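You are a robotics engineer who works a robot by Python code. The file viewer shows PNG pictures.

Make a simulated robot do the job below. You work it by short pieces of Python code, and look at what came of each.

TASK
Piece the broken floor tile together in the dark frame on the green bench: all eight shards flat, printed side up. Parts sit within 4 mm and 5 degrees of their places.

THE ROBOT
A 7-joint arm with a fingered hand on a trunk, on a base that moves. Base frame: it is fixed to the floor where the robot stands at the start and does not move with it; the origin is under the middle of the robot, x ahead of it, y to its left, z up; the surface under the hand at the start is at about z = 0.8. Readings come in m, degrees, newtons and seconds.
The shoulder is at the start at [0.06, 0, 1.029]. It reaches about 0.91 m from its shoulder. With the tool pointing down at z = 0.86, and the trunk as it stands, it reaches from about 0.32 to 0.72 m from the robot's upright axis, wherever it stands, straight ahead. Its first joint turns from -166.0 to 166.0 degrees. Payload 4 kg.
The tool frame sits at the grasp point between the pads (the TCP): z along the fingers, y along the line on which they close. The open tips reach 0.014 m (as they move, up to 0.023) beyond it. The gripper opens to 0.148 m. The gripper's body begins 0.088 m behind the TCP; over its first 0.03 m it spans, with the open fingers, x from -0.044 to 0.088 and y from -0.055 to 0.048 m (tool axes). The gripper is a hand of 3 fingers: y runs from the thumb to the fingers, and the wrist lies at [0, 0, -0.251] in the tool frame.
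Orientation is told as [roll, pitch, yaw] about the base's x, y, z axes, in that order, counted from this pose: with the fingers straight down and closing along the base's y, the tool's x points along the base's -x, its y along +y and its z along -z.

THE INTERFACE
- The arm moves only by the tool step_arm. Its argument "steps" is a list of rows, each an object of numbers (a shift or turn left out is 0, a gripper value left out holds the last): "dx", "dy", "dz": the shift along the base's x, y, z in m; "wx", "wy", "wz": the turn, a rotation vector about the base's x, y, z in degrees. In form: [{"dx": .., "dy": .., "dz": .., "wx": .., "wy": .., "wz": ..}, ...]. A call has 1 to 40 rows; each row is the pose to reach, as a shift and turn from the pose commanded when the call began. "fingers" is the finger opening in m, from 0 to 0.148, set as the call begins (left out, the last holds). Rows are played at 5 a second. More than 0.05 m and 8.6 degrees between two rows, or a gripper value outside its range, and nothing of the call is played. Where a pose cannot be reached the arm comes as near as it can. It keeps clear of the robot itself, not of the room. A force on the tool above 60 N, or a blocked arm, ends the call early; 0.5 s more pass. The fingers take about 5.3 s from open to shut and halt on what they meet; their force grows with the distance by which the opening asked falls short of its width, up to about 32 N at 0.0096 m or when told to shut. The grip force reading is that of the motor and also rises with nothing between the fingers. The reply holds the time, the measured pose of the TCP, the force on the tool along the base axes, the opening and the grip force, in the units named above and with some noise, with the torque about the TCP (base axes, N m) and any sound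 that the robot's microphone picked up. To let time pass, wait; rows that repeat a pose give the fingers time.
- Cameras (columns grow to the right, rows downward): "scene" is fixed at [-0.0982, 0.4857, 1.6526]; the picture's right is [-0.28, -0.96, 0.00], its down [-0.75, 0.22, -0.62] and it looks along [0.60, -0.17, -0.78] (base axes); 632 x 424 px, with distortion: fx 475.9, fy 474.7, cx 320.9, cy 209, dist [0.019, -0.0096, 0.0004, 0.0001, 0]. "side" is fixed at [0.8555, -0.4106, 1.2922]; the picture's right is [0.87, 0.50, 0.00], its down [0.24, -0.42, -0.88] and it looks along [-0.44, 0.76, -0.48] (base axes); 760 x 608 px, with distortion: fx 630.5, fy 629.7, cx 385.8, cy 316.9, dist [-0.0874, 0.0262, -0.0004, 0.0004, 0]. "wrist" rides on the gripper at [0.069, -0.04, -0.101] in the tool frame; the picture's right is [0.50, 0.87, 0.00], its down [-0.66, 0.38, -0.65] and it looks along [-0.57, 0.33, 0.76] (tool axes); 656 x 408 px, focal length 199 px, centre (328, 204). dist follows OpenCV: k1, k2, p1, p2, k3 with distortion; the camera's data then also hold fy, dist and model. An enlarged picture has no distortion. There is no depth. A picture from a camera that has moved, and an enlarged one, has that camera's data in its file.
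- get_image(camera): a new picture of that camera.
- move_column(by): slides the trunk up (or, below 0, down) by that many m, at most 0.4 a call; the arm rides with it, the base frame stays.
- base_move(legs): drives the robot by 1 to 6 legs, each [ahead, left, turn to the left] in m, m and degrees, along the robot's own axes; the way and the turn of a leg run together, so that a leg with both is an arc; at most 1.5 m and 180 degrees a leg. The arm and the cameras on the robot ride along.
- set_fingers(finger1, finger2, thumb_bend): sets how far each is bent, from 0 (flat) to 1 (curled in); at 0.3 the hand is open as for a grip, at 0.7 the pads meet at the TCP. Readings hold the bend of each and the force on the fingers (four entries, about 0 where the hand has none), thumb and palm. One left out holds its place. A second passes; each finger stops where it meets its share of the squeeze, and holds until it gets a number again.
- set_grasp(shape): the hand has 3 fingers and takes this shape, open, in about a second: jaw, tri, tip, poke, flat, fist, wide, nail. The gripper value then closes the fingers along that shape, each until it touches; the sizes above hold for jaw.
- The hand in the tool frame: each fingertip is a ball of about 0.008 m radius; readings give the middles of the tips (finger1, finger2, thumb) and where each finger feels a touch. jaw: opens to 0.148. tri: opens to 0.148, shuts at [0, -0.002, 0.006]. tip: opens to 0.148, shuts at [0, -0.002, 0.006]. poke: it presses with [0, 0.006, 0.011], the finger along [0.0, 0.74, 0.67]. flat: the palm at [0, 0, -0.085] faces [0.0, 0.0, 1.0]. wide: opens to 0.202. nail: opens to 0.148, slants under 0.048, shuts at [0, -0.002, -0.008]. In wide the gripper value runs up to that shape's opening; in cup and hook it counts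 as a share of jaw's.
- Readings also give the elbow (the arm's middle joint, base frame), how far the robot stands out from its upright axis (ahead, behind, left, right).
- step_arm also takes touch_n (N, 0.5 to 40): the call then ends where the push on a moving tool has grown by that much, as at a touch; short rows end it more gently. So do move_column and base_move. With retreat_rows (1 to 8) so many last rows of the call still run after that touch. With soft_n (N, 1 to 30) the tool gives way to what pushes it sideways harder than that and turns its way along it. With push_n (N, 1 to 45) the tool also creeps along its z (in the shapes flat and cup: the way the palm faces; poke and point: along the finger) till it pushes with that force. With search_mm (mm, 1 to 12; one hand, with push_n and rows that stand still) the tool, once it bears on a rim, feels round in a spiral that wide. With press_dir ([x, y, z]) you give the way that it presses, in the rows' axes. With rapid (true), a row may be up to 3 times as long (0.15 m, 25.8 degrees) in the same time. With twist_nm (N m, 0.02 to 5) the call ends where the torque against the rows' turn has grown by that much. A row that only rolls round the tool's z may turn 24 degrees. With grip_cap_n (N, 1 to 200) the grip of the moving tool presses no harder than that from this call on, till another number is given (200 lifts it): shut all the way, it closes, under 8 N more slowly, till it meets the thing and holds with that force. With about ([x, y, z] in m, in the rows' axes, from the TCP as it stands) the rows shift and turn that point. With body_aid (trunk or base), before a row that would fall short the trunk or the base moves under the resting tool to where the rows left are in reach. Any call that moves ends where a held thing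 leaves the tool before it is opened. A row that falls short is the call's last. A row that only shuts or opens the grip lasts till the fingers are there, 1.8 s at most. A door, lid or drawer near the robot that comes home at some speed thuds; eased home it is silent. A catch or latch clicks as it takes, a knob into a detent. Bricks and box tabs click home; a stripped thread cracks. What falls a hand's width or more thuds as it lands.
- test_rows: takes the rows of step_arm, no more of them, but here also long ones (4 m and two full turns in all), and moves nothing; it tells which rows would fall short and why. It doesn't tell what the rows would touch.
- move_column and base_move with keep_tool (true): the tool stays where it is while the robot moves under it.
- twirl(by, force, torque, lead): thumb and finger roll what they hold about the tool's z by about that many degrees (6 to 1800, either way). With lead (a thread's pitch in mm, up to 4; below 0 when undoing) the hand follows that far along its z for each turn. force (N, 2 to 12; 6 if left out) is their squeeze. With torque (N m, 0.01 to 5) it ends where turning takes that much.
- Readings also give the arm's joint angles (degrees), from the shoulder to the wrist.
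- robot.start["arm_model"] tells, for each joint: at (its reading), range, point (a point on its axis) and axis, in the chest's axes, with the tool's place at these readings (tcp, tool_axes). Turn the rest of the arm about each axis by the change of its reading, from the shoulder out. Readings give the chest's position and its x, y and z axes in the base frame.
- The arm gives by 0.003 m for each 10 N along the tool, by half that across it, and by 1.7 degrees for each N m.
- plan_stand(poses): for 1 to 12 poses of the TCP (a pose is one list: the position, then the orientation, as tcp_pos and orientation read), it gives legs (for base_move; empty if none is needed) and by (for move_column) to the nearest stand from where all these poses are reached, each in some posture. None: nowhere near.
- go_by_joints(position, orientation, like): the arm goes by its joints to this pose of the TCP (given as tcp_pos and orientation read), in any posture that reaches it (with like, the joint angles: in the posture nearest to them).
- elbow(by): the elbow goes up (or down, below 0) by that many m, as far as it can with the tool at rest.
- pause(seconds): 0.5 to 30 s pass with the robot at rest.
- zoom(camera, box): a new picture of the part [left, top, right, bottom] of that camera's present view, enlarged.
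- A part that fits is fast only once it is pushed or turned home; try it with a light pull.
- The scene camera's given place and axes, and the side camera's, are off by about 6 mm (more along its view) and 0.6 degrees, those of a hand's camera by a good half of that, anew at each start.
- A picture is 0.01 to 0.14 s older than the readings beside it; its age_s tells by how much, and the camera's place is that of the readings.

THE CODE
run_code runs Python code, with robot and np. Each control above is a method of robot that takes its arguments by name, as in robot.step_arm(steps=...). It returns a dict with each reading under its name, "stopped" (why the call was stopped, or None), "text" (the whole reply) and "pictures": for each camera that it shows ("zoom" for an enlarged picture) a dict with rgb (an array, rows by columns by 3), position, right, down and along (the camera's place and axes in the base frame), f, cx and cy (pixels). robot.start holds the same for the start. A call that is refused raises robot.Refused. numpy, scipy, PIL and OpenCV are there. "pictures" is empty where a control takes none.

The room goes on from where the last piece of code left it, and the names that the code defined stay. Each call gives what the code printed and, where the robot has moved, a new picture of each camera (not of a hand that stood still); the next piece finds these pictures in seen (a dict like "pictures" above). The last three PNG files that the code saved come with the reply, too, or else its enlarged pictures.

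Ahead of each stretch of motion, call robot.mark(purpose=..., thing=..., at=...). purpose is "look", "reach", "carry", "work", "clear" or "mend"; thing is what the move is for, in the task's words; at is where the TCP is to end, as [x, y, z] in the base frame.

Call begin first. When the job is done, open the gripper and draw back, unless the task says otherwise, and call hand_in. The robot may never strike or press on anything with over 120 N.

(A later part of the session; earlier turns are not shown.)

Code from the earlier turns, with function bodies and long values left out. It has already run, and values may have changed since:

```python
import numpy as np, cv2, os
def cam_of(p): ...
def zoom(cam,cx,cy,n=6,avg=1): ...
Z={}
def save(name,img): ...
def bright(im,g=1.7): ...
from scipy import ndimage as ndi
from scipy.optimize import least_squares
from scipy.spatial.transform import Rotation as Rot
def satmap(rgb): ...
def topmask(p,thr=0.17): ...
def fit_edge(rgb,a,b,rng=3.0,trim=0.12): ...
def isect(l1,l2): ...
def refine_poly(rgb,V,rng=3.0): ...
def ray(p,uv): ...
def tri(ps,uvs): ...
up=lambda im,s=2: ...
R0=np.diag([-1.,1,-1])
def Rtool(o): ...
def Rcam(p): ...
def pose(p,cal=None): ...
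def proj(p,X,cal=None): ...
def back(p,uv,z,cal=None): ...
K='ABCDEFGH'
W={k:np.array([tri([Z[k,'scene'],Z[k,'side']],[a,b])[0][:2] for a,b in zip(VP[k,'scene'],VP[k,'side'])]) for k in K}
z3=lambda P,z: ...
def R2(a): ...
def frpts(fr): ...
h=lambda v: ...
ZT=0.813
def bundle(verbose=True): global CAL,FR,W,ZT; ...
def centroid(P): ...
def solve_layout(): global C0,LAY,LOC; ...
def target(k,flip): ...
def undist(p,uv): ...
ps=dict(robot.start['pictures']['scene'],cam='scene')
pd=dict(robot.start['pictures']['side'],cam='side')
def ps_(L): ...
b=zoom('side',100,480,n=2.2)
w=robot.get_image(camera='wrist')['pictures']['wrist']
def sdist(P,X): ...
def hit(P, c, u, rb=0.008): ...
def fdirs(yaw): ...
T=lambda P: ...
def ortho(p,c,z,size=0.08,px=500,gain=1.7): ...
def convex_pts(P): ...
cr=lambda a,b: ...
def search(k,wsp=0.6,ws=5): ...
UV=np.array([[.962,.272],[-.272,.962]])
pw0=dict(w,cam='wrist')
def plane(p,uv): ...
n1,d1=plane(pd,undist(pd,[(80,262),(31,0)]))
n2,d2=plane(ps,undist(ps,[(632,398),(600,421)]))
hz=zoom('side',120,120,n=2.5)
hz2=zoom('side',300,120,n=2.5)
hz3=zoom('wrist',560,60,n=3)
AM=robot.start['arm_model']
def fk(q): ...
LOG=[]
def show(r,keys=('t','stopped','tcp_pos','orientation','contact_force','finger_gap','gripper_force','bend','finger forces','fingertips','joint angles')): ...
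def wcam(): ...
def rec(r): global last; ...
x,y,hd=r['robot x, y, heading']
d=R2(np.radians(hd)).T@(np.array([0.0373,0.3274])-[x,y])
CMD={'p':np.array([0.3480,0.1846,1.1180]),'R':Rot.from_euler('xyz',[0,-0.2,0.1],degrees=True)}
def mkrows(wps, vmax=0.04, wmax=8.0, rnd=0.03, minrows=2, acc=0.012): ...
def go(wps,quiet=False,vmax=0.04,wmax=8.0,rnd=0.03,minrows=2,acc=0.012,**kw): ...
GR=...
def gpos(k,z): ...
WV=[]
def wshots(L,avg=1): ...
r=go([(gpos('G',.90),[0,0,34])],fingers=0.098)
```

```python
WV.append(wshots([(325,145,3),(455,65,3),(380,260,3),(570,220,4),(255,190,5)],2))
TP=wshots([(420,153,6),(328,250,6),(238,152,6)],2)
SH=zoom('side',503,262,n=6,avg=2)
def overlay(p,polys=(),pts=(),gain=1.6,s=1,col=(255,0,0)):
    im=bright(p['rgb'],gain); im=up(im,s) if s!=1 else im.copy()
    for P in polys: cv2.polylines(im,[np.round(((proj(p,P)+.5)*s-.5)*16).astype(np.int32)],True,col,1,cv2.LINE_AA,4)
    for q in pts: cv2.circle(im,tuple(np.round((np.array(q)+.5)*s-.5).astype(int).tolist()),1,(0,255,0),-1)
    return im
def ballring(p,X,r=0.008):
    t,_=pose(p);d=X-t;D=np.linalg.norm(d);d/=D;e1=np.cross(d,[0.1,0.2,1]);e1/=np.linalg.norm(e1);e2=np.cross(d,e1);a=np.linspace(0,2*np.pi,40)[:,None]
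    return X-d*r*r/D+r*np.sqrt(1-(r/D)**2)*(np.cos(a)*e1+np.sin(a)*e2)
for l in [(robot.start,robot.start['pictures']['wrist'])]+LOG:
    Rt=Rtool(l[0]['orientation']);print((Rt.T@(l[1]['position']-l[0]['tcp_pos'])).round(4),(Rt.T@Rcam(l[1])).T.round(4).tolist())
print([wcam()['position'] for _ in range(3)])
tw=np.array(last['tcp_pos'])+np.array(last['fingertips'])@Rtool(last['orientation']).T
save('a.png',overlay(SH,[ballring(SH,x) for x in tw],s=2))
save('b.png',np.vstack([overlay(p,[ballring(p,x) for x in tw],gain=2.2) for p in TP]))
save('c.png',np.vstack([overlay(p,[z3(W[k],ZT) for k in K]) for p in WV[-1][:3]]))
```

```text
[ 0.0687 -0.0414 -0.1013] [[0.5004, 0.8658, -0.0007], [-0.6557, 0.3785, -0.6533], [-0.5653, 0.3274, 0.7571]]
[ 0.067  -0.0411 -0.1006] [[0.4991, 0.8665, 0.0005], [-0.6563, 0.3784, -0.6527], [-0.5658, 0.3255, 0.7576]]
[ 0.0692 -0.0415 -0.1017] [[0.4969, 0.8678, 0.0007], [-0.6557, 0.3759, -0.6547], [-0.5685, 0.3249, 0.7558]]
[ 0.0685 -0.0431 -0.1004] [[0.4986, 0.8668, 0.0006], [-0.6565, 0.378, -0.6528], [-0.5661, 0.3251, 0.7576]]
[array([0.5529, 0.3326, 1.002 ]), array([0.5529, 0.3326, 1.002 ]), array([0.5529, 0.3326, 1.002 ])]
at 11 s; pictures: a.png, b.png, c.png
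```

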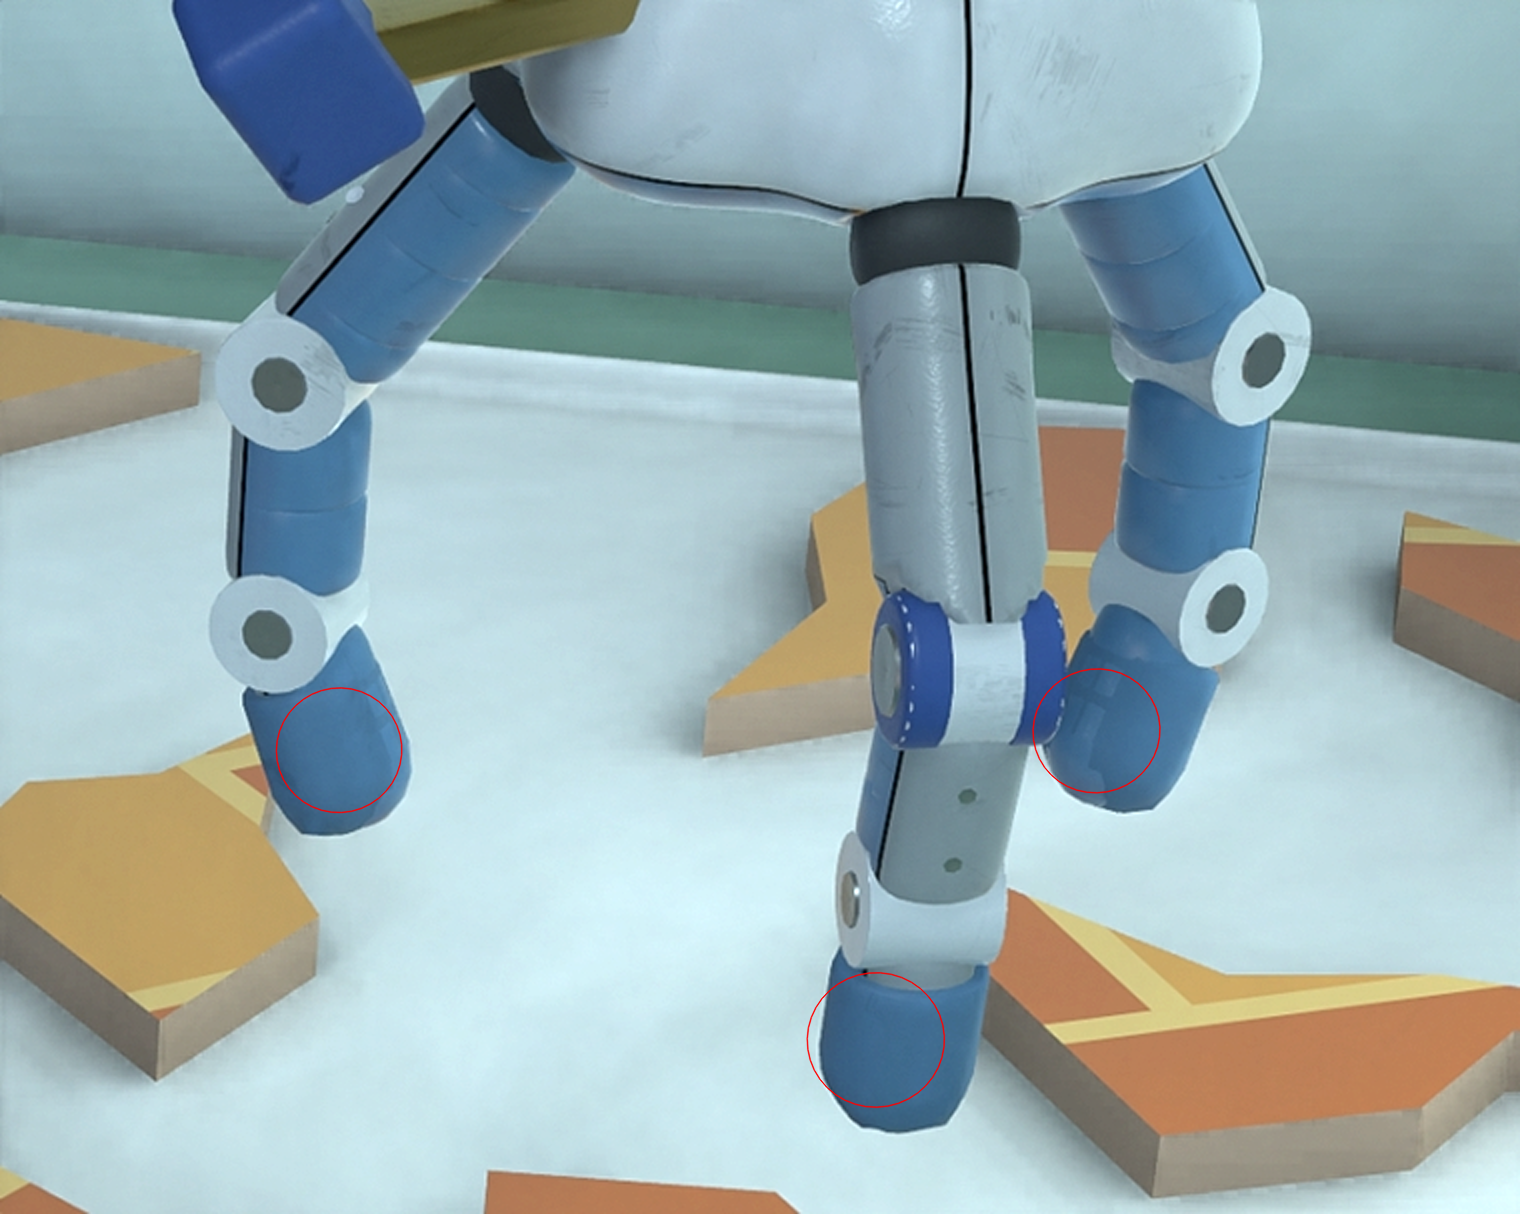

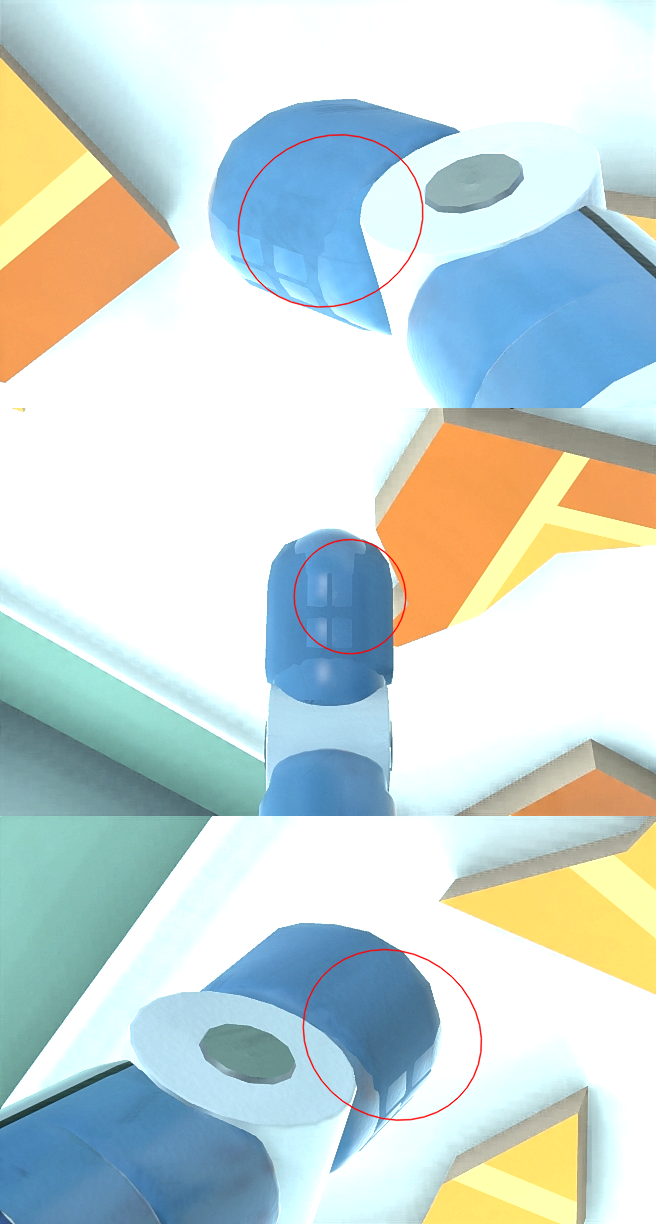

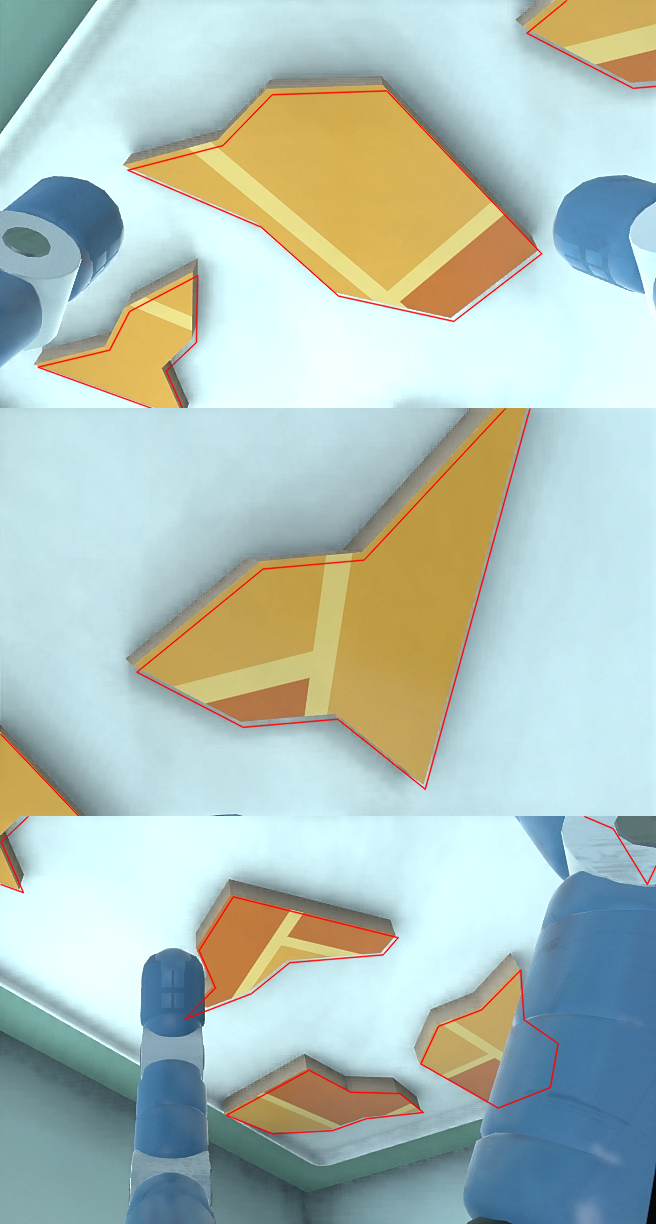

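```python
MT=np.array([0.0693,-0.04,-0.101]);MR=Rcam({'right':np.array([.5,.866,0]),'down':np.array([-.6556,.3785,-.6534]),'along':np.array([-.5659,.3267,.757])})
def tool_from_cam(t,R): Rt=R@MR.T;return t-Rt@MT,Rt
def cam_from_tool(p,Rt): return p+Rt@MT,Rt@MR
def ori(Rt): return Rot.from_matrix(Rt@R0.T).as_euler('xyz',degrees=True)
def pj(p,tR,X):
    Y=(np.atleast_2d(X)-tR[0])@tR[1];zz=np.maximum(Y[:,2],1e-3)
    return np.stack([Y[:,0]/zz*p['f']+p['cx']-0.5,Y[:,1]/zz*p['f']+p['cy']-0.5],1)
def hand_pts(tp,Rt,tips):
    L=[]
    for t in np.array(tips):
        r=np.hypot(t[0],t[1]);u=t[:2]/r;s=np.clip((0.075-r)/0.067,-.2,1)
        ch=np.array([(r,t[2],.0105),(r+0.021*np.sin(min(s*1.5,.9)),t[2]-0.019,.014),(min(0.066,r+0.033),-0.045,.016),(0.036,-0.092,.015)])
        for a,b in zip(ch[:-1],ch[1:]):
            for f in np.linspace(0,1,7): q=a+(b-a)*f;L.append([*(u*q[0]),q[1],q[2]])
    L+=[[0,0,-0.125,0.042]];L=np.array(L);return tp+L[:,:3]@Rt.T,L[:,3]
def visible(t,X,hand):
    if hand is None: return np.ones(len(X),bool)
    d=X-t;D=np.linalg.norm(d,axis=1);d=d/D[:,None];c=hand[0]-t;s=np.clip(d@c.T,0,D[:,None])
    return (np.linalg.norm(c[None]-s[...,None]*d[:,None],axis=-1)>hand[1]).all(1)
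def edge_obs(p,tR,X,rng=4,hand=None,step=4,mode='shard',edges=None):
    f=p.get('_f')
    if f is None: f=p['_f']=p['rgb'].astype(np.float32)
    H_,W_=f.shape[:2];E=[];U=[]
    if (((X-tR[0])@tR[1])[:,2]<0.02).any(): return np.zeros(0,int),np.zeros((0,2))
    uv=pj(p,tR,X);n_=len(X);sg=np.sign(cr(uv,np.roll(uv,-1,0)).sum())
    for i in (range(n_) if edges is None else edges):
        j=(i+1)%n_;d=uv[j]-uv[i];L=np.linalg.norm(d)
        if L<10: continue
        d/=L;n=np.array([d[1],-d[0]])*sg;ts=np.linspace(.1,.9,int(min(40,max(3,L/step))));Xs=X[i]+ts[:,None]*(X[j]-X[i]);c=pj(p,tR,Xs)
        m=rng+5;ok=visible(tR[0],Xs,hand)&(c[:,0]>m)&(c[:,0]<W_-m)&(c[:,1]>m)&(c[:,1]<H_-m);c=c[ok]
        if len(c)==0: continue
        offs=np.arange(-rng-4,rng+4.01,.25);prof=0
        for dd in (-1.5,0,1.5):
            P=c[:,None]+offs[None,:,None]*n+dd*d
            prof=prof+np.stack([ndi.map_coordinates(f[...,ch],[P[...,1],P[...,0]],order=1,mode='nearest') for ch in range(3)],-1)/3
        g=ndi.gaussian_filter1d(prof,3,axis=1,order=1)*4;mag=np.linalg.norm(g,axis=-1)
        if mode=='shard':
            sat=(prof[...,0]-prof[...,2])/(prof[...,0]+prof[...,2]+8)
            mag=mag*((g[...,0]-g[...,2])<0)*(np.roll(sat,12,1)>0.15)*(np.roll(prof[...,0]-prof[...,2],12,1)>28)
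        mag[:,:16]=0;mag[:,-16:]=0;b=mag.argmax(1);ar=np.arange(len(c))
        ok=(mag[ar,b]>3)&(mag[ar,b-1]>0)&(mag[ar,np.minimum(b+1,len(offs)-1)]>0)
        E+=[i]*ok.sum();U+=list((c+offs[b][:,None]*n)[ok])
    return np.array(E,int),np.array(U).reshape(-1,2)
def edge_res(p,tR,X,ob):
    uv=pj(p,tR,X);E,U=ob;a=uv[E];d=uv[(E+1)%len(X)]-a
    return cr(U-a,d)/np.linalg.norm(d,axis=1)*np.sign(cr(uv,np.roll(uv,-1,0)).sum())
def dpose(tR,x): return tR[0]+x[:3],Rot.from_rotvec(x[3:]).as_matrix()@tR[1]
def fit_cam(pics,polys,tips,tR=None,rngs=(12,5,2.5),verbose=True):
    tR0=tR=tR or (pics[0]['position'],Rcam(pics[0]));x=np.zeros(6)
    for rng in rngs:
        hand=hand_pts(*tool_from_cam(*tR),tips)
        ob=[(p,X,edge_obs(p,tR,X,rng,hand)) for p in pics for X in polys];ob=[o for o in ob if len(o[2][0])]
        so=least_squares(lambda x:np.concatenate([edge_res(p,dpose(tR0,x),X,o) for p,X,o in ob]+[x/np.r_[[.002]*3,[.005]*3]]),x,loss='cauchy',f_scale=rng/5,x_scale=.001);x=so.x;tR=dpose(tR0,x)
    if verbose: print('n',len(so.fun),'med',np.median(np.abs(so.fun)).round(2),'bias',np.median(so.fun).round(2),'d',(x[:3]*1000).round(2),np.degrees(x[3:]).round(2))
    return tR,ob
polys=[z3(W[k],ZT) for k in K]
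for pics,rd in (([Z['w0a','wrist']],robot.start),(WV[0],LOG[1][0]),(WV[1],last)):
    tR,ob=fit_cam(pics,polys,rd['fingertips'],pose(pics[0]));tp,Rt=tool_from_cam(*tR);g_=tool_from_cam(pics[0]['position'],Rcam(pics[0]))
    print(' vis',tp.round(4),ori(Rt).round(2),'given',g_[0].round(4),ori(g_[1]).round(2),'read',rd['tcp_pos'],rd['orientation'])
def ring(t,X,r=0.008):
    d=X-t;D=np.linalg.norm(d);d/=D;e1=np.cross(d,[0.1,0.2,1]);e1/=np.linalg.norm(e1);e2=np.cross(d,e1);a=np.linspace(0,2*np.pi,40)[:,None]
    return X-d*r*r/D+r*np.sqrt(1-(r/D)**2)*(np.cos(a)*e1+np.sin(a)*e2)
def ov(p,tR,polys=(),pts=(),gain=1.5,s=1,polys2=()):
    im=bright(p['rgb'],gain); im=up(im,s) if s!=1 else im.copy()
    for PP,col in ((polys,(255,0,0)),(polys2,(0,255,0))):
        for P in PP:
            if (((P-tR[0])@tR[1])[:,2]>0.01).all(): cv2.polylines(im,[np.round(((pj(p,tR,P)+.5)*s-.5)*16).astype(np.int32)],True,col,1,cv2.LINE_AA,4)
    for q in pts: cv2.circle(im,tuple(np.round((np.array(q)+.5)*s-.5).astype(int).tolist()),1,(0,255,0),-1)
    return im
tw=tp+np.array(last['fingertips'])@Rt.T
save('a.png',ov(SH,pose(SH),[ring(pose(SH)[0],x) for x in tw],s=2))
save('b.png',np.vstack([ov(p,tR,[ring(tR[0],x) for x in tw]+polys,gain=1.6) for p in TP]))
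```

```text
n 446 med 0.01 bias -0.0 d [-0.17  0.54 -0.19] [-0.03 -0.03 -0.02]
 vis [0.3482 0.1877 1.1175] [-0.43 -0.32 -0.07] given [0.3495 0.1873 1.1193] [0.03 0.03 0.03] read [0.349, 0.1886, 1.119] [0.0, 0.0, 0.0]
n 443 med 0.01 bias 0.0 d [0.29 1.2  0.13] [-0.04  0.05  0.12]
 vis [0.3476 0.1845 1.117 ] [-0.45 -0.57  0.03] given [0.3486 0.1833 1.1186] [ 0.02 -0.31 -0.01] read [0.3482, 0.185, 1.1177] [0.0, -0.2, 0.2]
n 1218 med 0.24 bias -0.0 d [-0.74  1.97 -0.35] [ 0.04 -0.07  0.04]
 vis [0.587  0.4055 0.8991] [-0.68 -0.47 33.77] given [0.5886 0.4041 0.9009] [-0.25 -0.07 33.81] read [0.5861, 0.4064, 0.9016] [-0.2, -0.1, 33.9]
at 11 s; pictures: a.png, b.png
```

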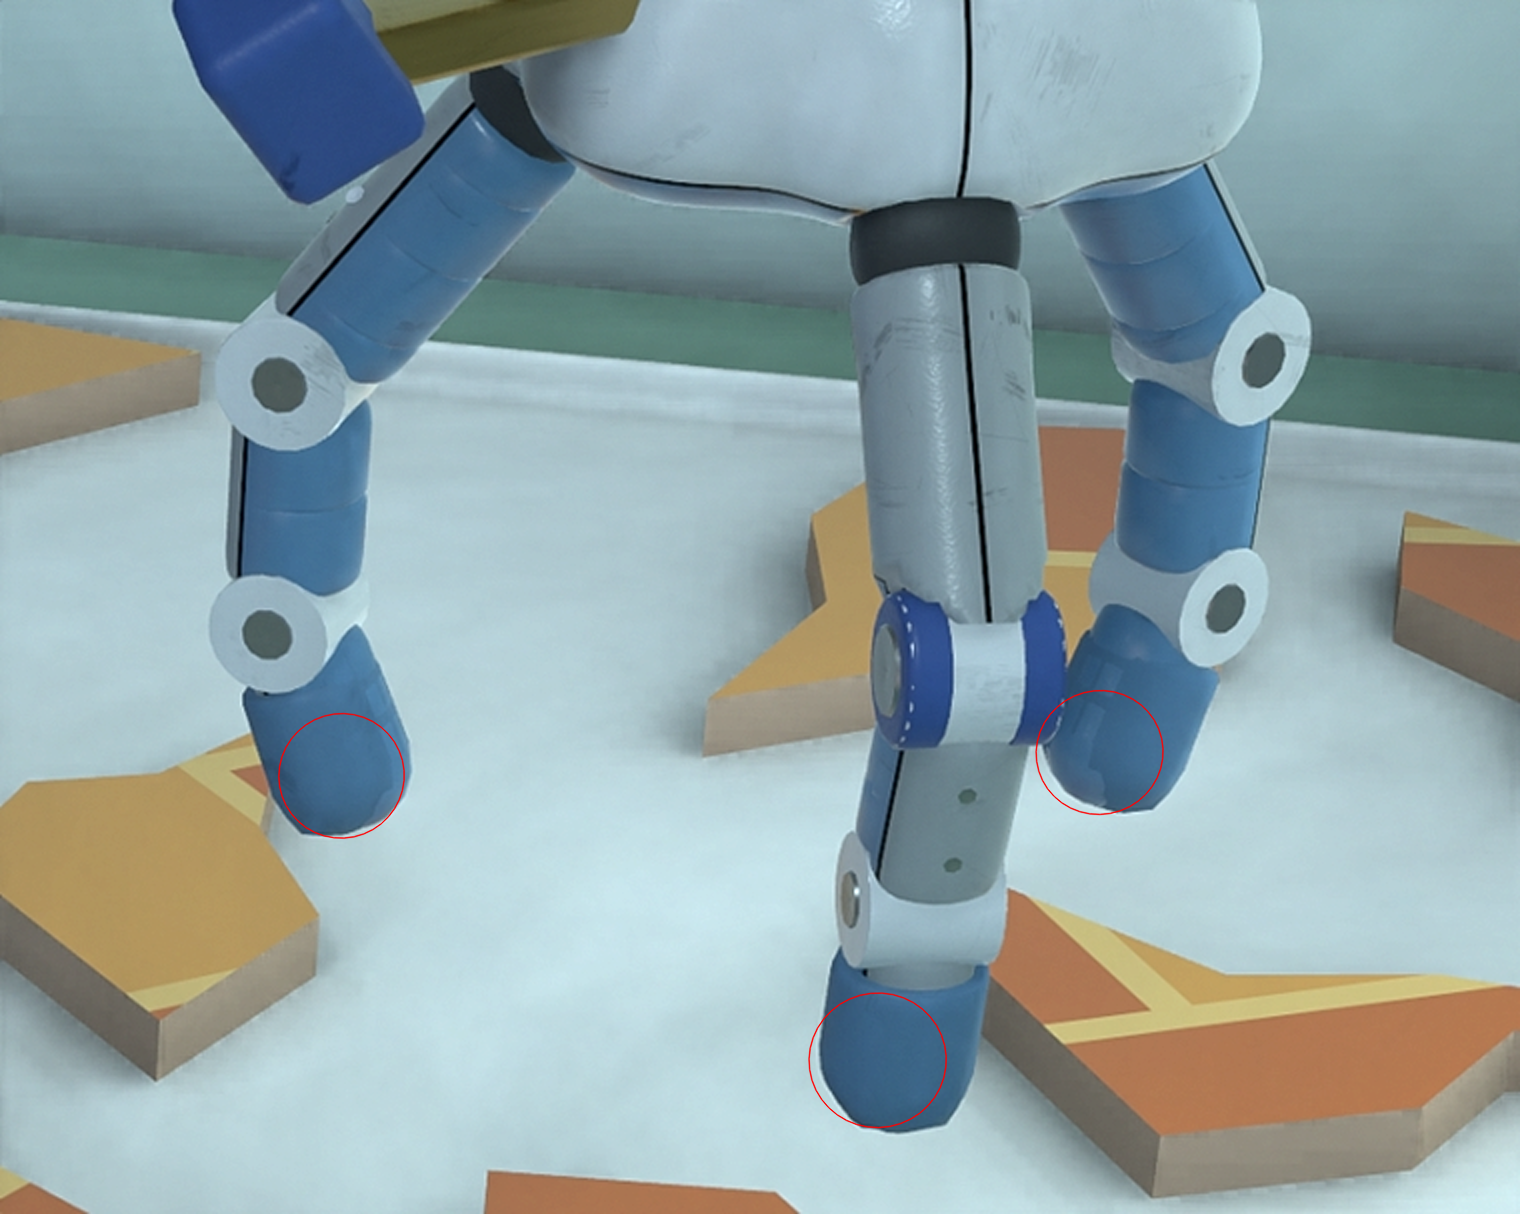

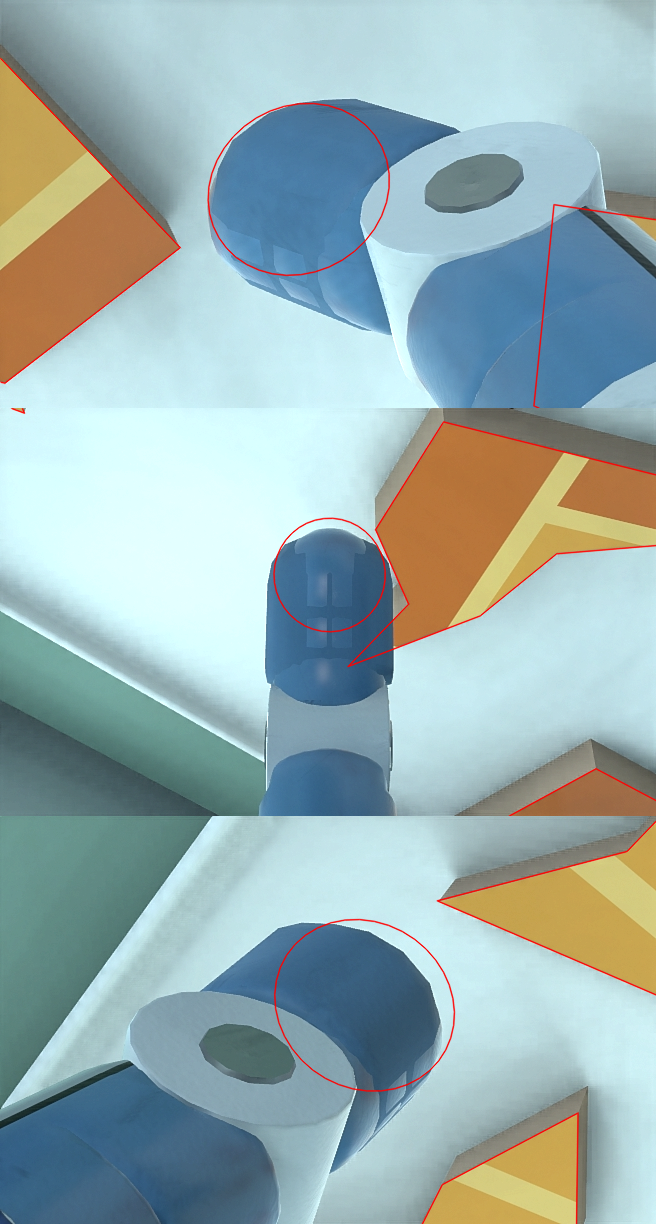

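```python
# hand-eye: correct the rotation, keep the TCP where it is seen in the picture
tcp_in_cam=-MR.T@MT
Rerr=R0.T@Rot.from_euler('xyz',[-.45,-.33,-.03],degrees=True).as_matrix()@R0
MR=Rerr@MR;MT=-MR@tcp_in_cam+np.array([0.0005,0,0]);print(MT)
tp,Rt=tool_from_cam(*tR);print(tp,ori(Rt))
VIS={'p':tp,'o':ori(Rt)}
def sync(tp,Rt):
    o=ori(Rt);o[2]+=360*round((CMD['o'][2]-o[2])/360)
    print('  vis-cmd mm',((tp-CMD['p'])*1000).round(2),'deg',(o-CMD['o']).round(2));CMD['p'],CMD['o']=tp.copy(),o
sync(tp,Rt)
def camguess(): return cam_from_tool(CMD['p'],Rtool(CMD['o']))
def still(n=1,**kw):
    r=rec(robot.step_arm(steps=[{'dz':0.0}]*n,**kw));show(r);return r
r=go([(gpos('G',ZT+0.007),[0,0,34])],vmax=0.02,acc=0.006)
pics=wshots([(328,205,2.5),(500,120,3),(380,300,3)])
tR,ob=fit_cam(pics,polys,r['fingertips'],camguess());sync(*tool_from_cam(*tR));print(CMD['p'],CMD['o'])
SH=zoom('side',500,320,n=6)
save('a.png',ov(pics[0],tR,polys,s=2));save('b.png',ov(SH,pose(SH),s=1))
```

```text
[ 0.07040288 -0.03916893 -0.10091022]
[0.58737843 0.40573039 0.89909121] [-0.22705432 -0.14356473 33.79991585]
  vis-cmd mm [ 1.28  0.55 -0.91] deg [-0.23 -0.14 -0.2 ]
{'t': 13.0, 'stopped': None, 'tcp_pos': [0.5855, 0.4049, 0.822], 'orientation': [0.0, 0.1, 33.9], 'contact_force': [0.1, -0.2, -0.2], 'finger_gap': 0.0979, 'gripper_force': 0.0, 'bend': [0.43, 0.43, 0.44], 'finger forces': [0.0, 0.1, 0.0, 0.0, 0.0, 0.1], 'fingertips': [[0.0496, 0.029, 0.0056], [-0.0494, 0.0288, 0.0058], [0.0008, -0.0561, 0.0063]], 'joint angles': [-2.7, 41.9, -28.9, 95.4, 25.0, 49.4, -136.6]}
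n 698 med 0.02 bias 0.0 d [-0.14 -0.5  -0.23] [-0.07  0.06 -0.04]
  vis-cmd mm [-0.2  -0.65 -0.36] deg [-0.03  0.09 -0.04]
[0.5858999  0.40453248 0.81927291] [-2.52149604e-02  8.89919729e-02  3.39639834e+01]
at 13 s; pictures: scene, wrist, side, a.png, b.png
```

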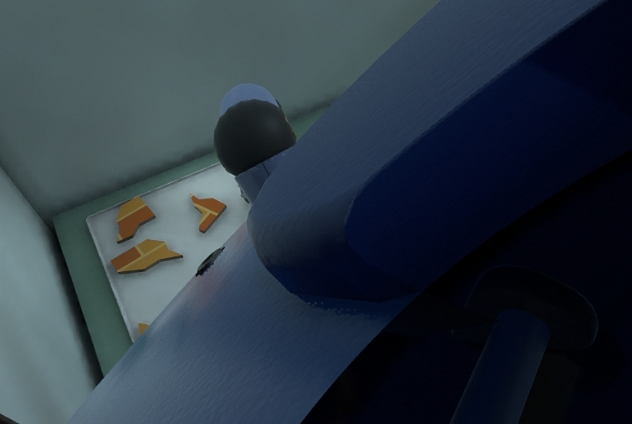

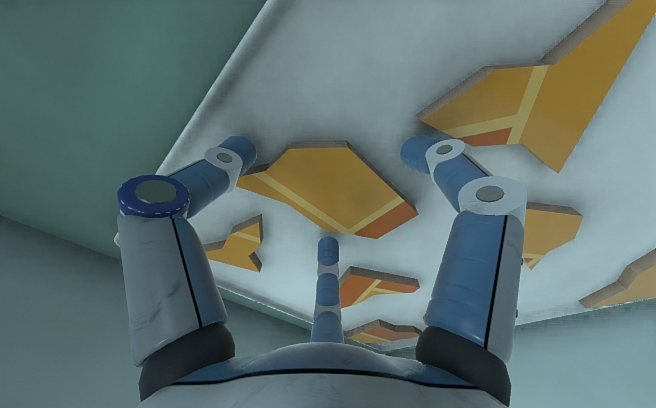

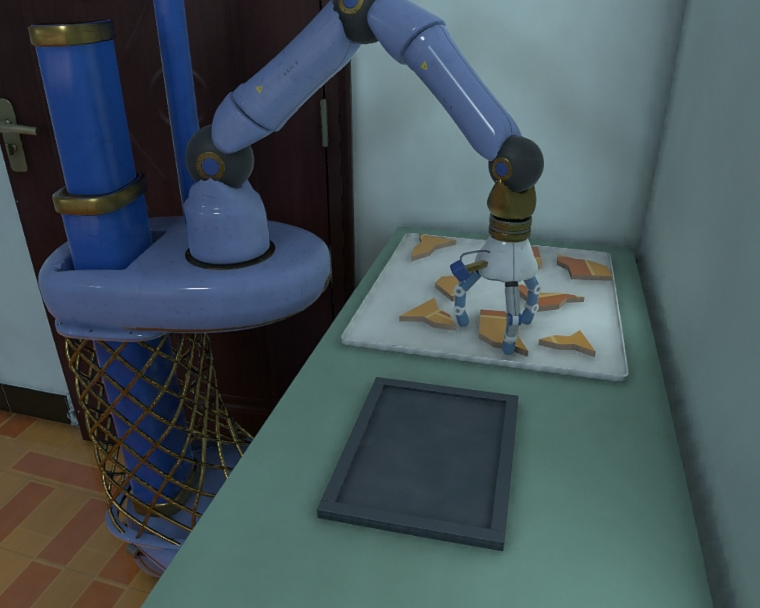

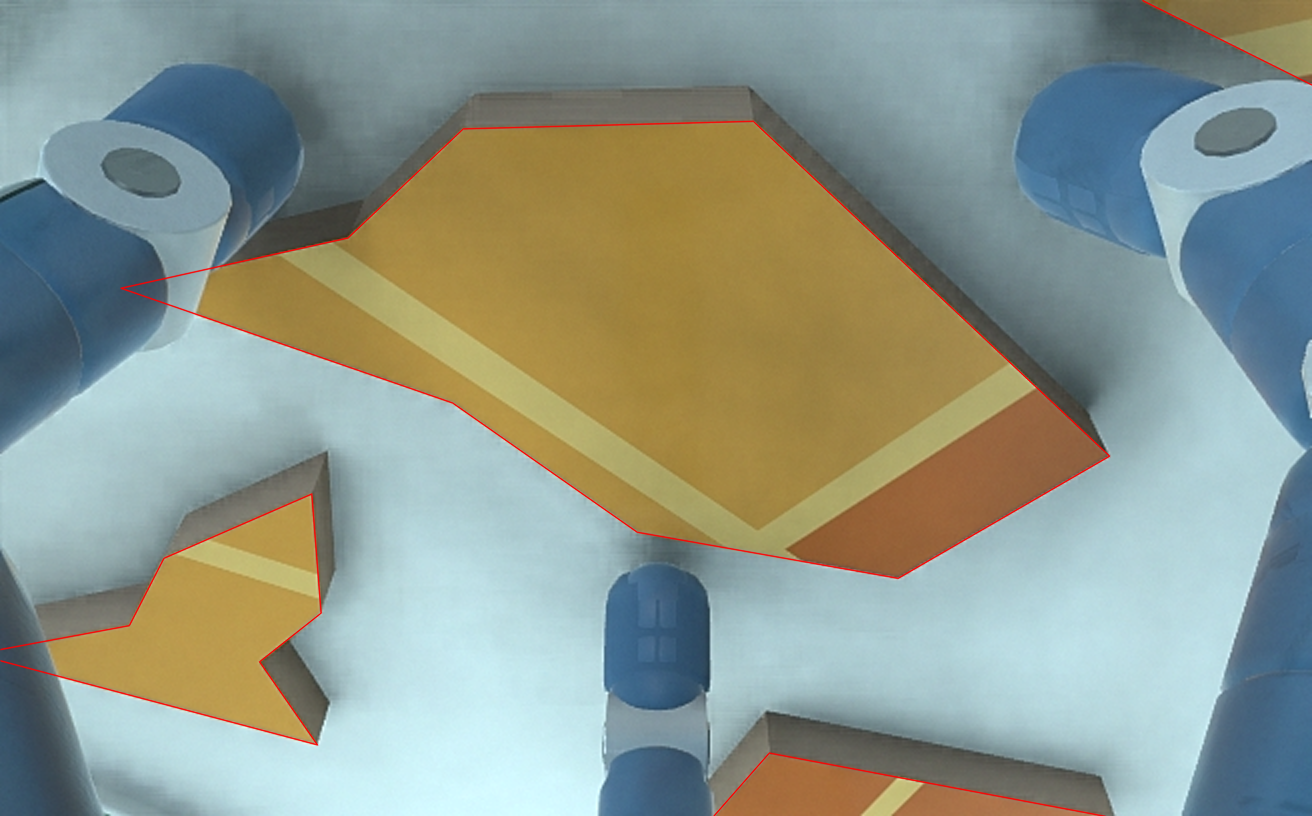

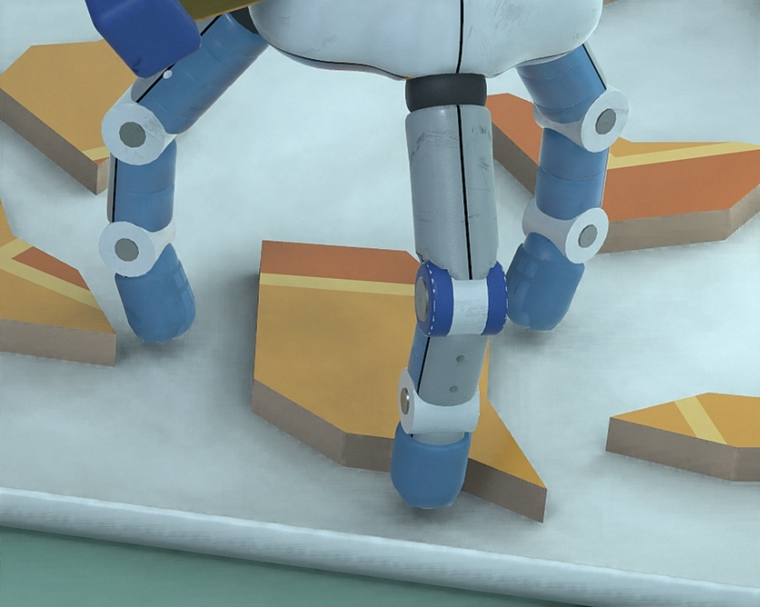

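```python
r=still(1,fingers=0.0,grip_cap_n=12);print(r['text'])
POSE={k:(np.r_[C0[k],ZT],np.eye(3)) for k in K}
def verts(k,ps_=None):
    t,R=ps_ or POSE[k];return t+z3(LOC[k],0)@R.T
def fit_shard(k,views,ps0,hand,rngs=(14,6,2.5),planar=False,verbose=True):
    x=np.zeros(6);pr=np.r_[.01,.01,.002,.02,.02,.1] if not planar else np.r_[.01,.01,1e-6,1e-5,1e-5,.1]
    for rng in rngs:
        X=verts(k,dpose(ps0,x));ob=[(p,tR,edge_obs(p,tR,X,rng,hand)) for p,tR in views];ob=[o for o in ob if len(o[2][0])]
        fs=rng/5
        def res(x):
            e=np.concatenate([edge_res(p,tR,verts(k,dpose(ps0,x)),o) for p,tR,o in ob])
            return np.r_[np.sign(e)*fs*np.sqrt(np.log1p((e/fs)**2)),x/pr*fs]
        so=least_squares(res,x,x_scale=.001);x=so.x
    ps_=dpose(ps0,x)
    if verbose: print(' ',k,'n',len(so.fun),'q75',np.quantile(np.abs(so.fun),.75).round(2),'pos',ps_[0].round(4),'rpy',Rot.from_matrix(ps_[1]).as_euler('xyz',degrees=True).round(2))
    return ps_
pics=wshots([(328,205,2.5),(500,120,3),(380,300,3)])
tR,ob=fit_cam(pics,[verts(k) for k in K if k!='G'],r['fingertips'],camguess());tp,Rt=tool_from_cam(*tR);print(tp,ori(Rt))
SH=zoom('side',500,320,n=6);hand=hand_pts(tp,Rt,r['fingertips'])
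POSE['G']=fit_shard('G',[(pics[0],tR),(SH,pose(SH))],POSE['G'],hand,rngs=(25,14,6,2.5));print(C0['G'])
save('a.png',ov(pics[0],tR,[verts('G')],s=2));save('b.png',ov(SH,pose(SH),[verts('G')],s=2))
```

```text
{'t': 15.1, 'stopped': None, 'tcp_pos': [0.5856, 0.4048, 0.8223], 'orientation': [-0.1, 0.0, 33.8], 'contact_force': [-0.1, -1.0, 0.8], 'finger_gap': 0.0698, 'gripper_force': 12.2, 'bend': [0.55, 0.5, 0.5], 'finger forces': [7.8, 8.8, 0.0, 0.0, 8.4, 0.1], 'fingertips': [[0.0318, 0.0182, 0.0044], [-0.0393, 0.0219, 0.0057], [0.0001, -0.0437, 0.0058]], 'joint angles': [-2.8, 41.8, -28.9, 95.4, 25.0, 49.3, -136.5]}
t: 15.1
tcp_pos: [0.5856, 0.4048, 0.8223]
orientation: [-0.1, 0.0, 33.8]
contact_force: [-0.1, -1.0, 0.8]
mean force: [-0.02, -0.03, 0.14]
wrist_torque: [0.0, -0.05, -0.01]
finger_gap: 0.0698
gripper_force: 12.2
shape: jaw
bend: [0.55, 0.5, 0.5]
finger forces: [7.8, 8.8, 0.0, 0.0, 8.4, 0.1]
fingertips: [[0.0318, 0.0182, 0.0044], [-0.0393, 0.0219, 0.0057], [0.0001, -0.0437, 0.0058]]
touch: [[0.0265, 0.017, 0.0083], [-0.0361, 0.0211, 0.0077], [-0.0016, -0.0385, 0.0068]]
joint angles: [-2.8, 41.8, -28.9, 95.4, 25.0, 49.3, -136.5]
elbow: [0.3219, 0.4491, 1.2609]
joints allow a turn about the tool's z of: [330.0, -100.0]
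trunk travel left (down, up): [-0.464, 0.126]
robot x, y, heading: [0.0348, 0.3283, 23.8]
stands out: [0.598, 0.35, 0.341, 0.311]
chest position: [0.0375, 0.3287, 1.0281]
chest axes: [[0.9143, 0.4051, 0.0], [-0.4051, 0.9143, 0.0], [0.0, 0.0, 1.0]]
n 481 med 0.01 bias -0.01 d [-0.18 -0.    0.05] [-0.01 -0.11 -0.07]
[0.58600189 0.40446909 0.81938539] [-9.37406714e-02  3.95897842e-03  3.38917803e+01]
  G n 283 q75 0.18 pos [0.583  0.4157 0.8126] rpy [ 0.05 -0.02  1.49]
[0.5831023  0.41517994]
at 15 s; pictures: scene, wrist, side, a.png, b.png
```

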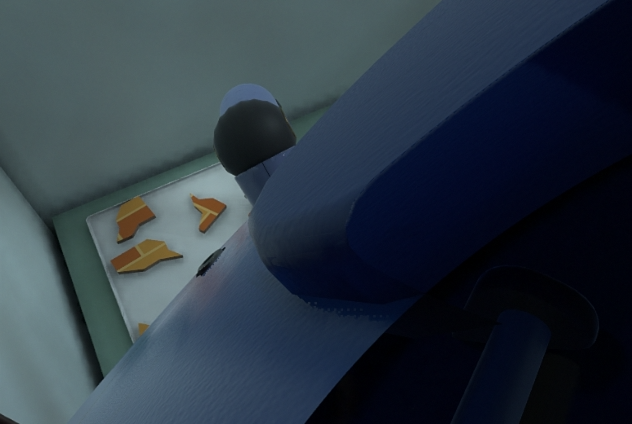

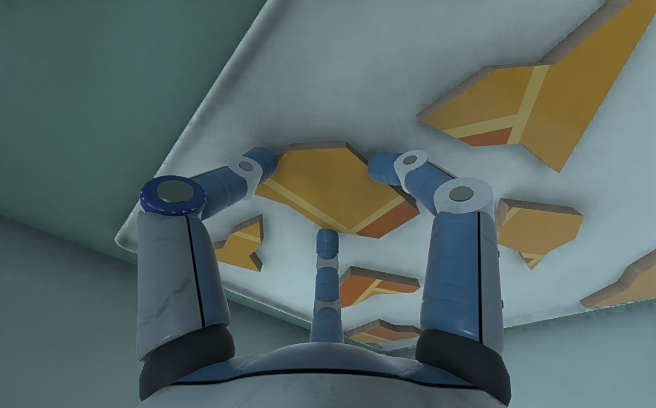

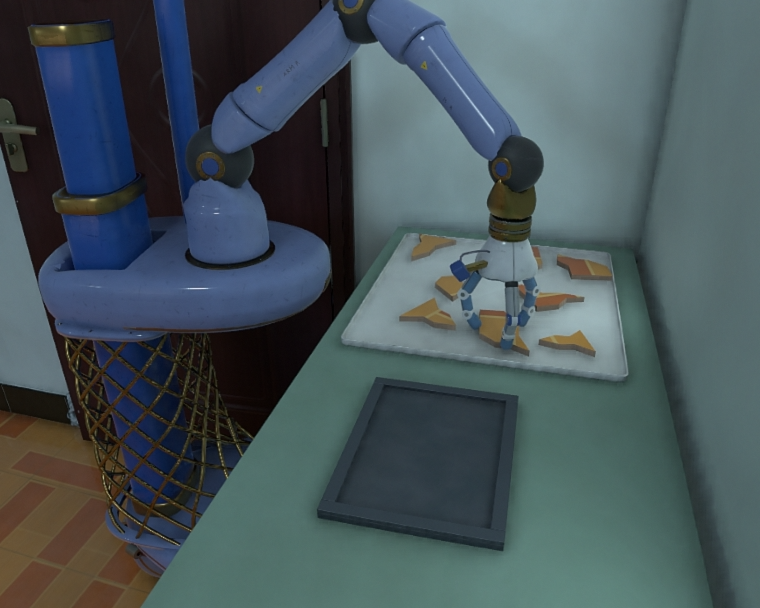

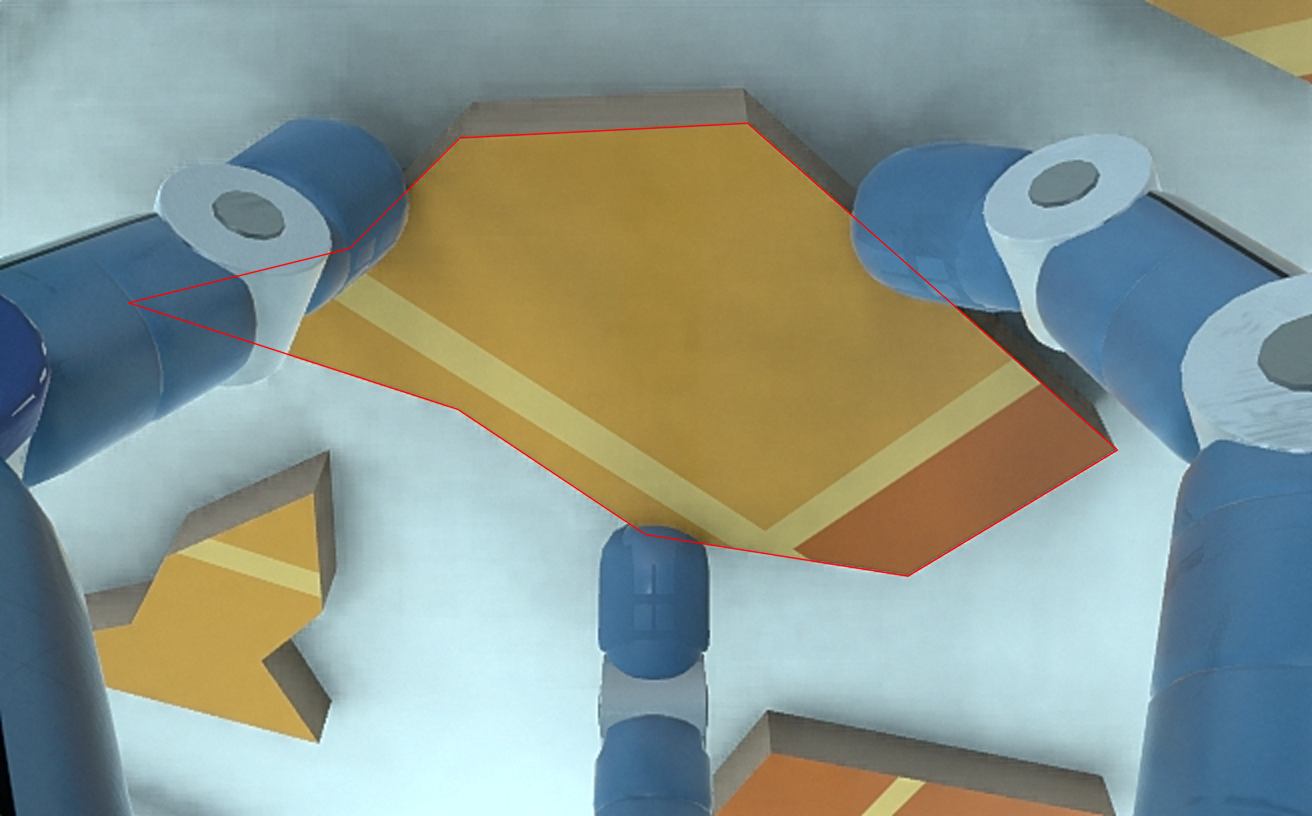

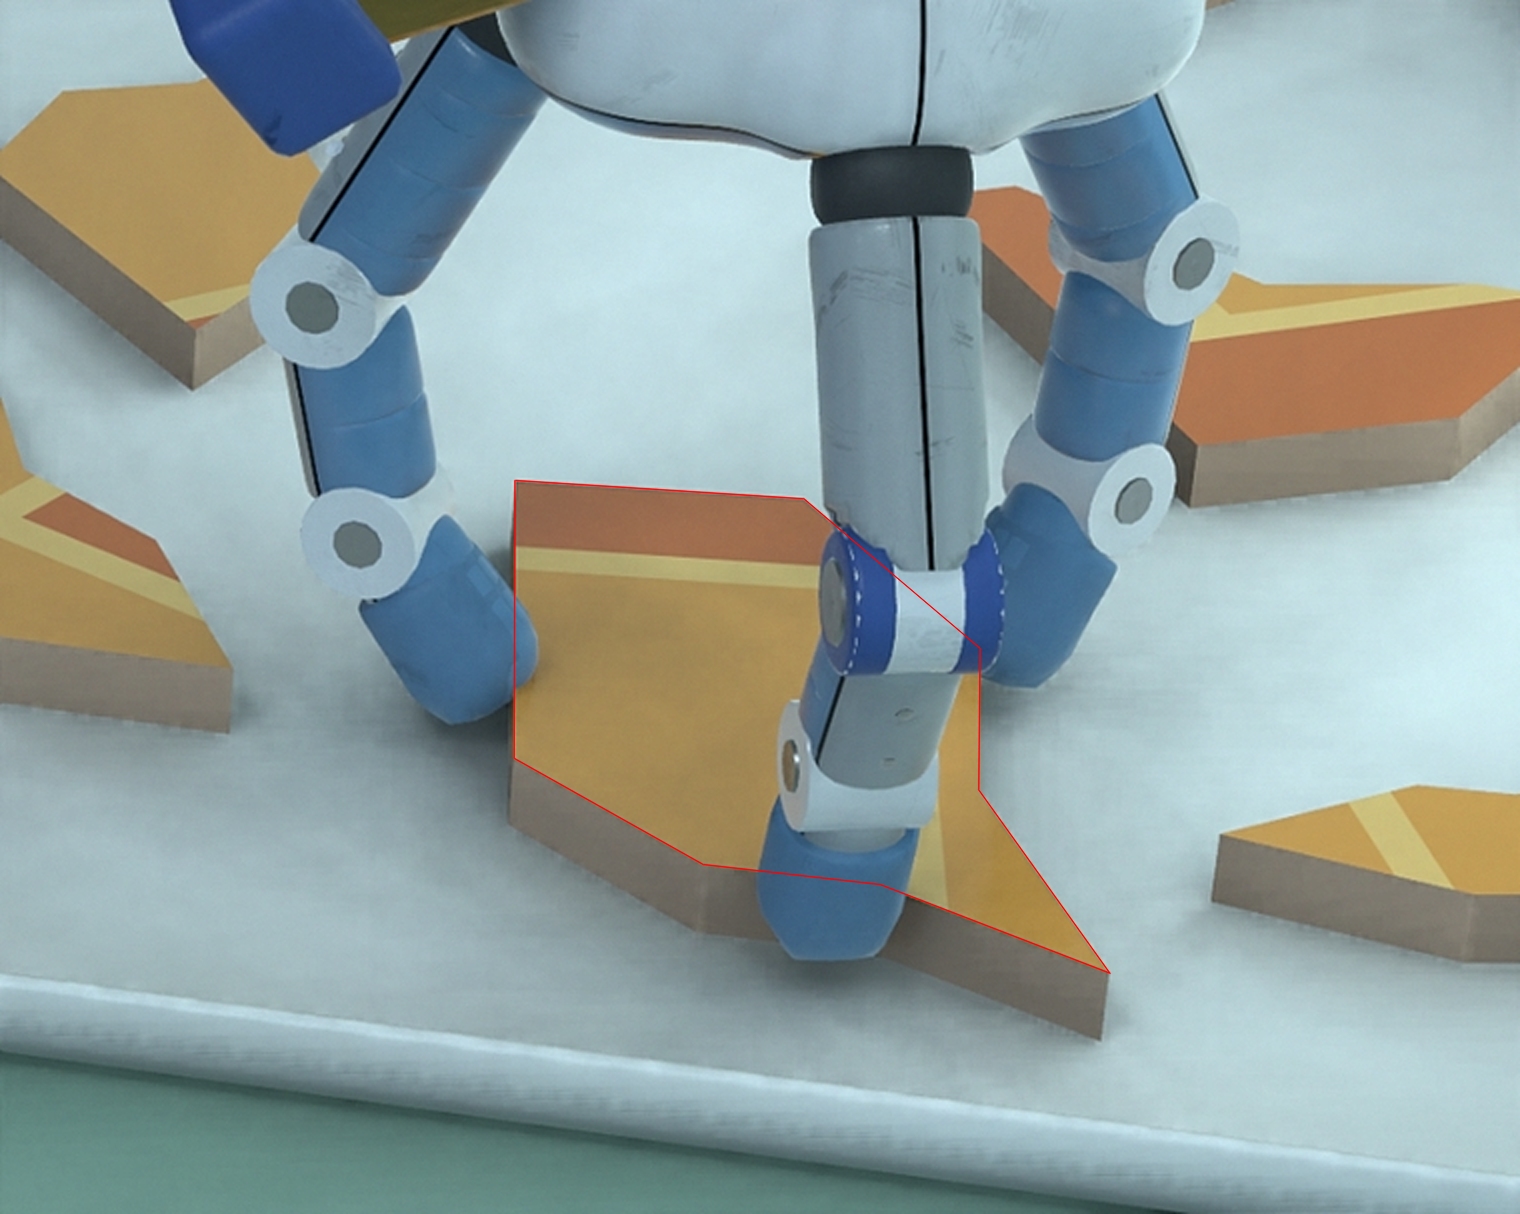

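```python
def rel(A,B): return A[1].T@(B[0]-A[0]),A[1].T@B[1]
def comp(A,B): return A[0]+A[1]@B[0],A[1]@B[1]
def inv(A): return -A[1].T@A[0],A[1].T
def tool(): return CMD['p'],Rtool(CMD['o'])
sync(tp,Rt);INH=rel((tp,Rt),POSE['G']);print(INH[0])
def tool_for(k,xyth,z):
    tp,Rt=comp((np.r_[xyth[:2],z],Rot.from_euler('z',xyth[2]).as_matrix()),inv(INH));o=ori(Rt)
    o[2]+=360*round((GR[k][0]+np.degrees(xyth[2])-o[2])/360);return tp,o
robot.mark(purpose='carry',thing='shard G',at=tool_for('G',target('G',0),0.817)[0].tolist())
r=go([(CMD['p']+[0,0,0.022],CMD['o'])],vmax=0.008,acc=0.004);print(r.get('touch'))
pics=wshots([(328,205,2.5),(500,100,3),(380,290,3)])
tR,ob=fit_cam(pics,[verts(k) for k in K if k!='G'],r['fingertips'],camguess());tp,Rt=tool_from_cam(*tR);sync(tp,Rt)
SH=zoom('side',500,310,n=6);hand=hand_pts(tp,Rt,r['fingertips'])
POSE['G']=fit_shard('G',[(pics[0],tR),(SH,pose(SH))],comp(tool(),INH),hand,rngs=(25,14,6,2.5));INH=rel(tool(),POSE['G']);print(INH[0])
save('a.png',ov(pics[0],tR,[verts('G')]));save('b.png',ov(SH,pose(SH),[verts('G')],s=2))
```

```text
vis-cmd mm [ 0.1  -0.06  0.11] deg [-0.07 -0.09 -0.07]
[-0.00377633  0.01098491  0.00675785]
{'t': 16.3, 'stopped': None, 'tcp_pos': [0.5841, 0.4048, 0.8438], 'orientation': [-0.1, 0.1, 34.0], 'contact_force': [-0.6, -0.1, -1.4], 'finger_gap': 0.0599, 'gripper_force': 11.9, 'bend': [0.57, 0.52, 0.53], 'finger forces': [8.8, 10.3, 0.1, 0.1, 6.9, 0.0], 'fingertips': [[0.0297, 0.0131, 0.0052], [-0.0364, 0.0192, 0.0057], [0.0002, -0.0379, 0.0039]], 'joint angles': [-3.3, 39.6, -29.6, 95.0, 23.4, 51.7, -135.5]}
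[[0.0268, 0.0184, 0.0144], [-0.0338, 0.0234, 0.0146], [-0.0046, -0.0402, 0.0143]]
n 539 med 0.02 bias -0.01 d [-0.59 -0.04 -0.3 ] [-0.02  0.02  0.05]
  vis-cmd mm [-0.7  -0.05 -0.35] deg [-0.01  0.03  0.05]
  G n 270 q75 0.2 pos [0.5828 0.4152 0.8291] rpy [0.16 0.39 2.59]
[-0.00392107  0.01036912  0.01194141]
at 16 s; pictures: scene, wrist, side, a.png, b.png
```

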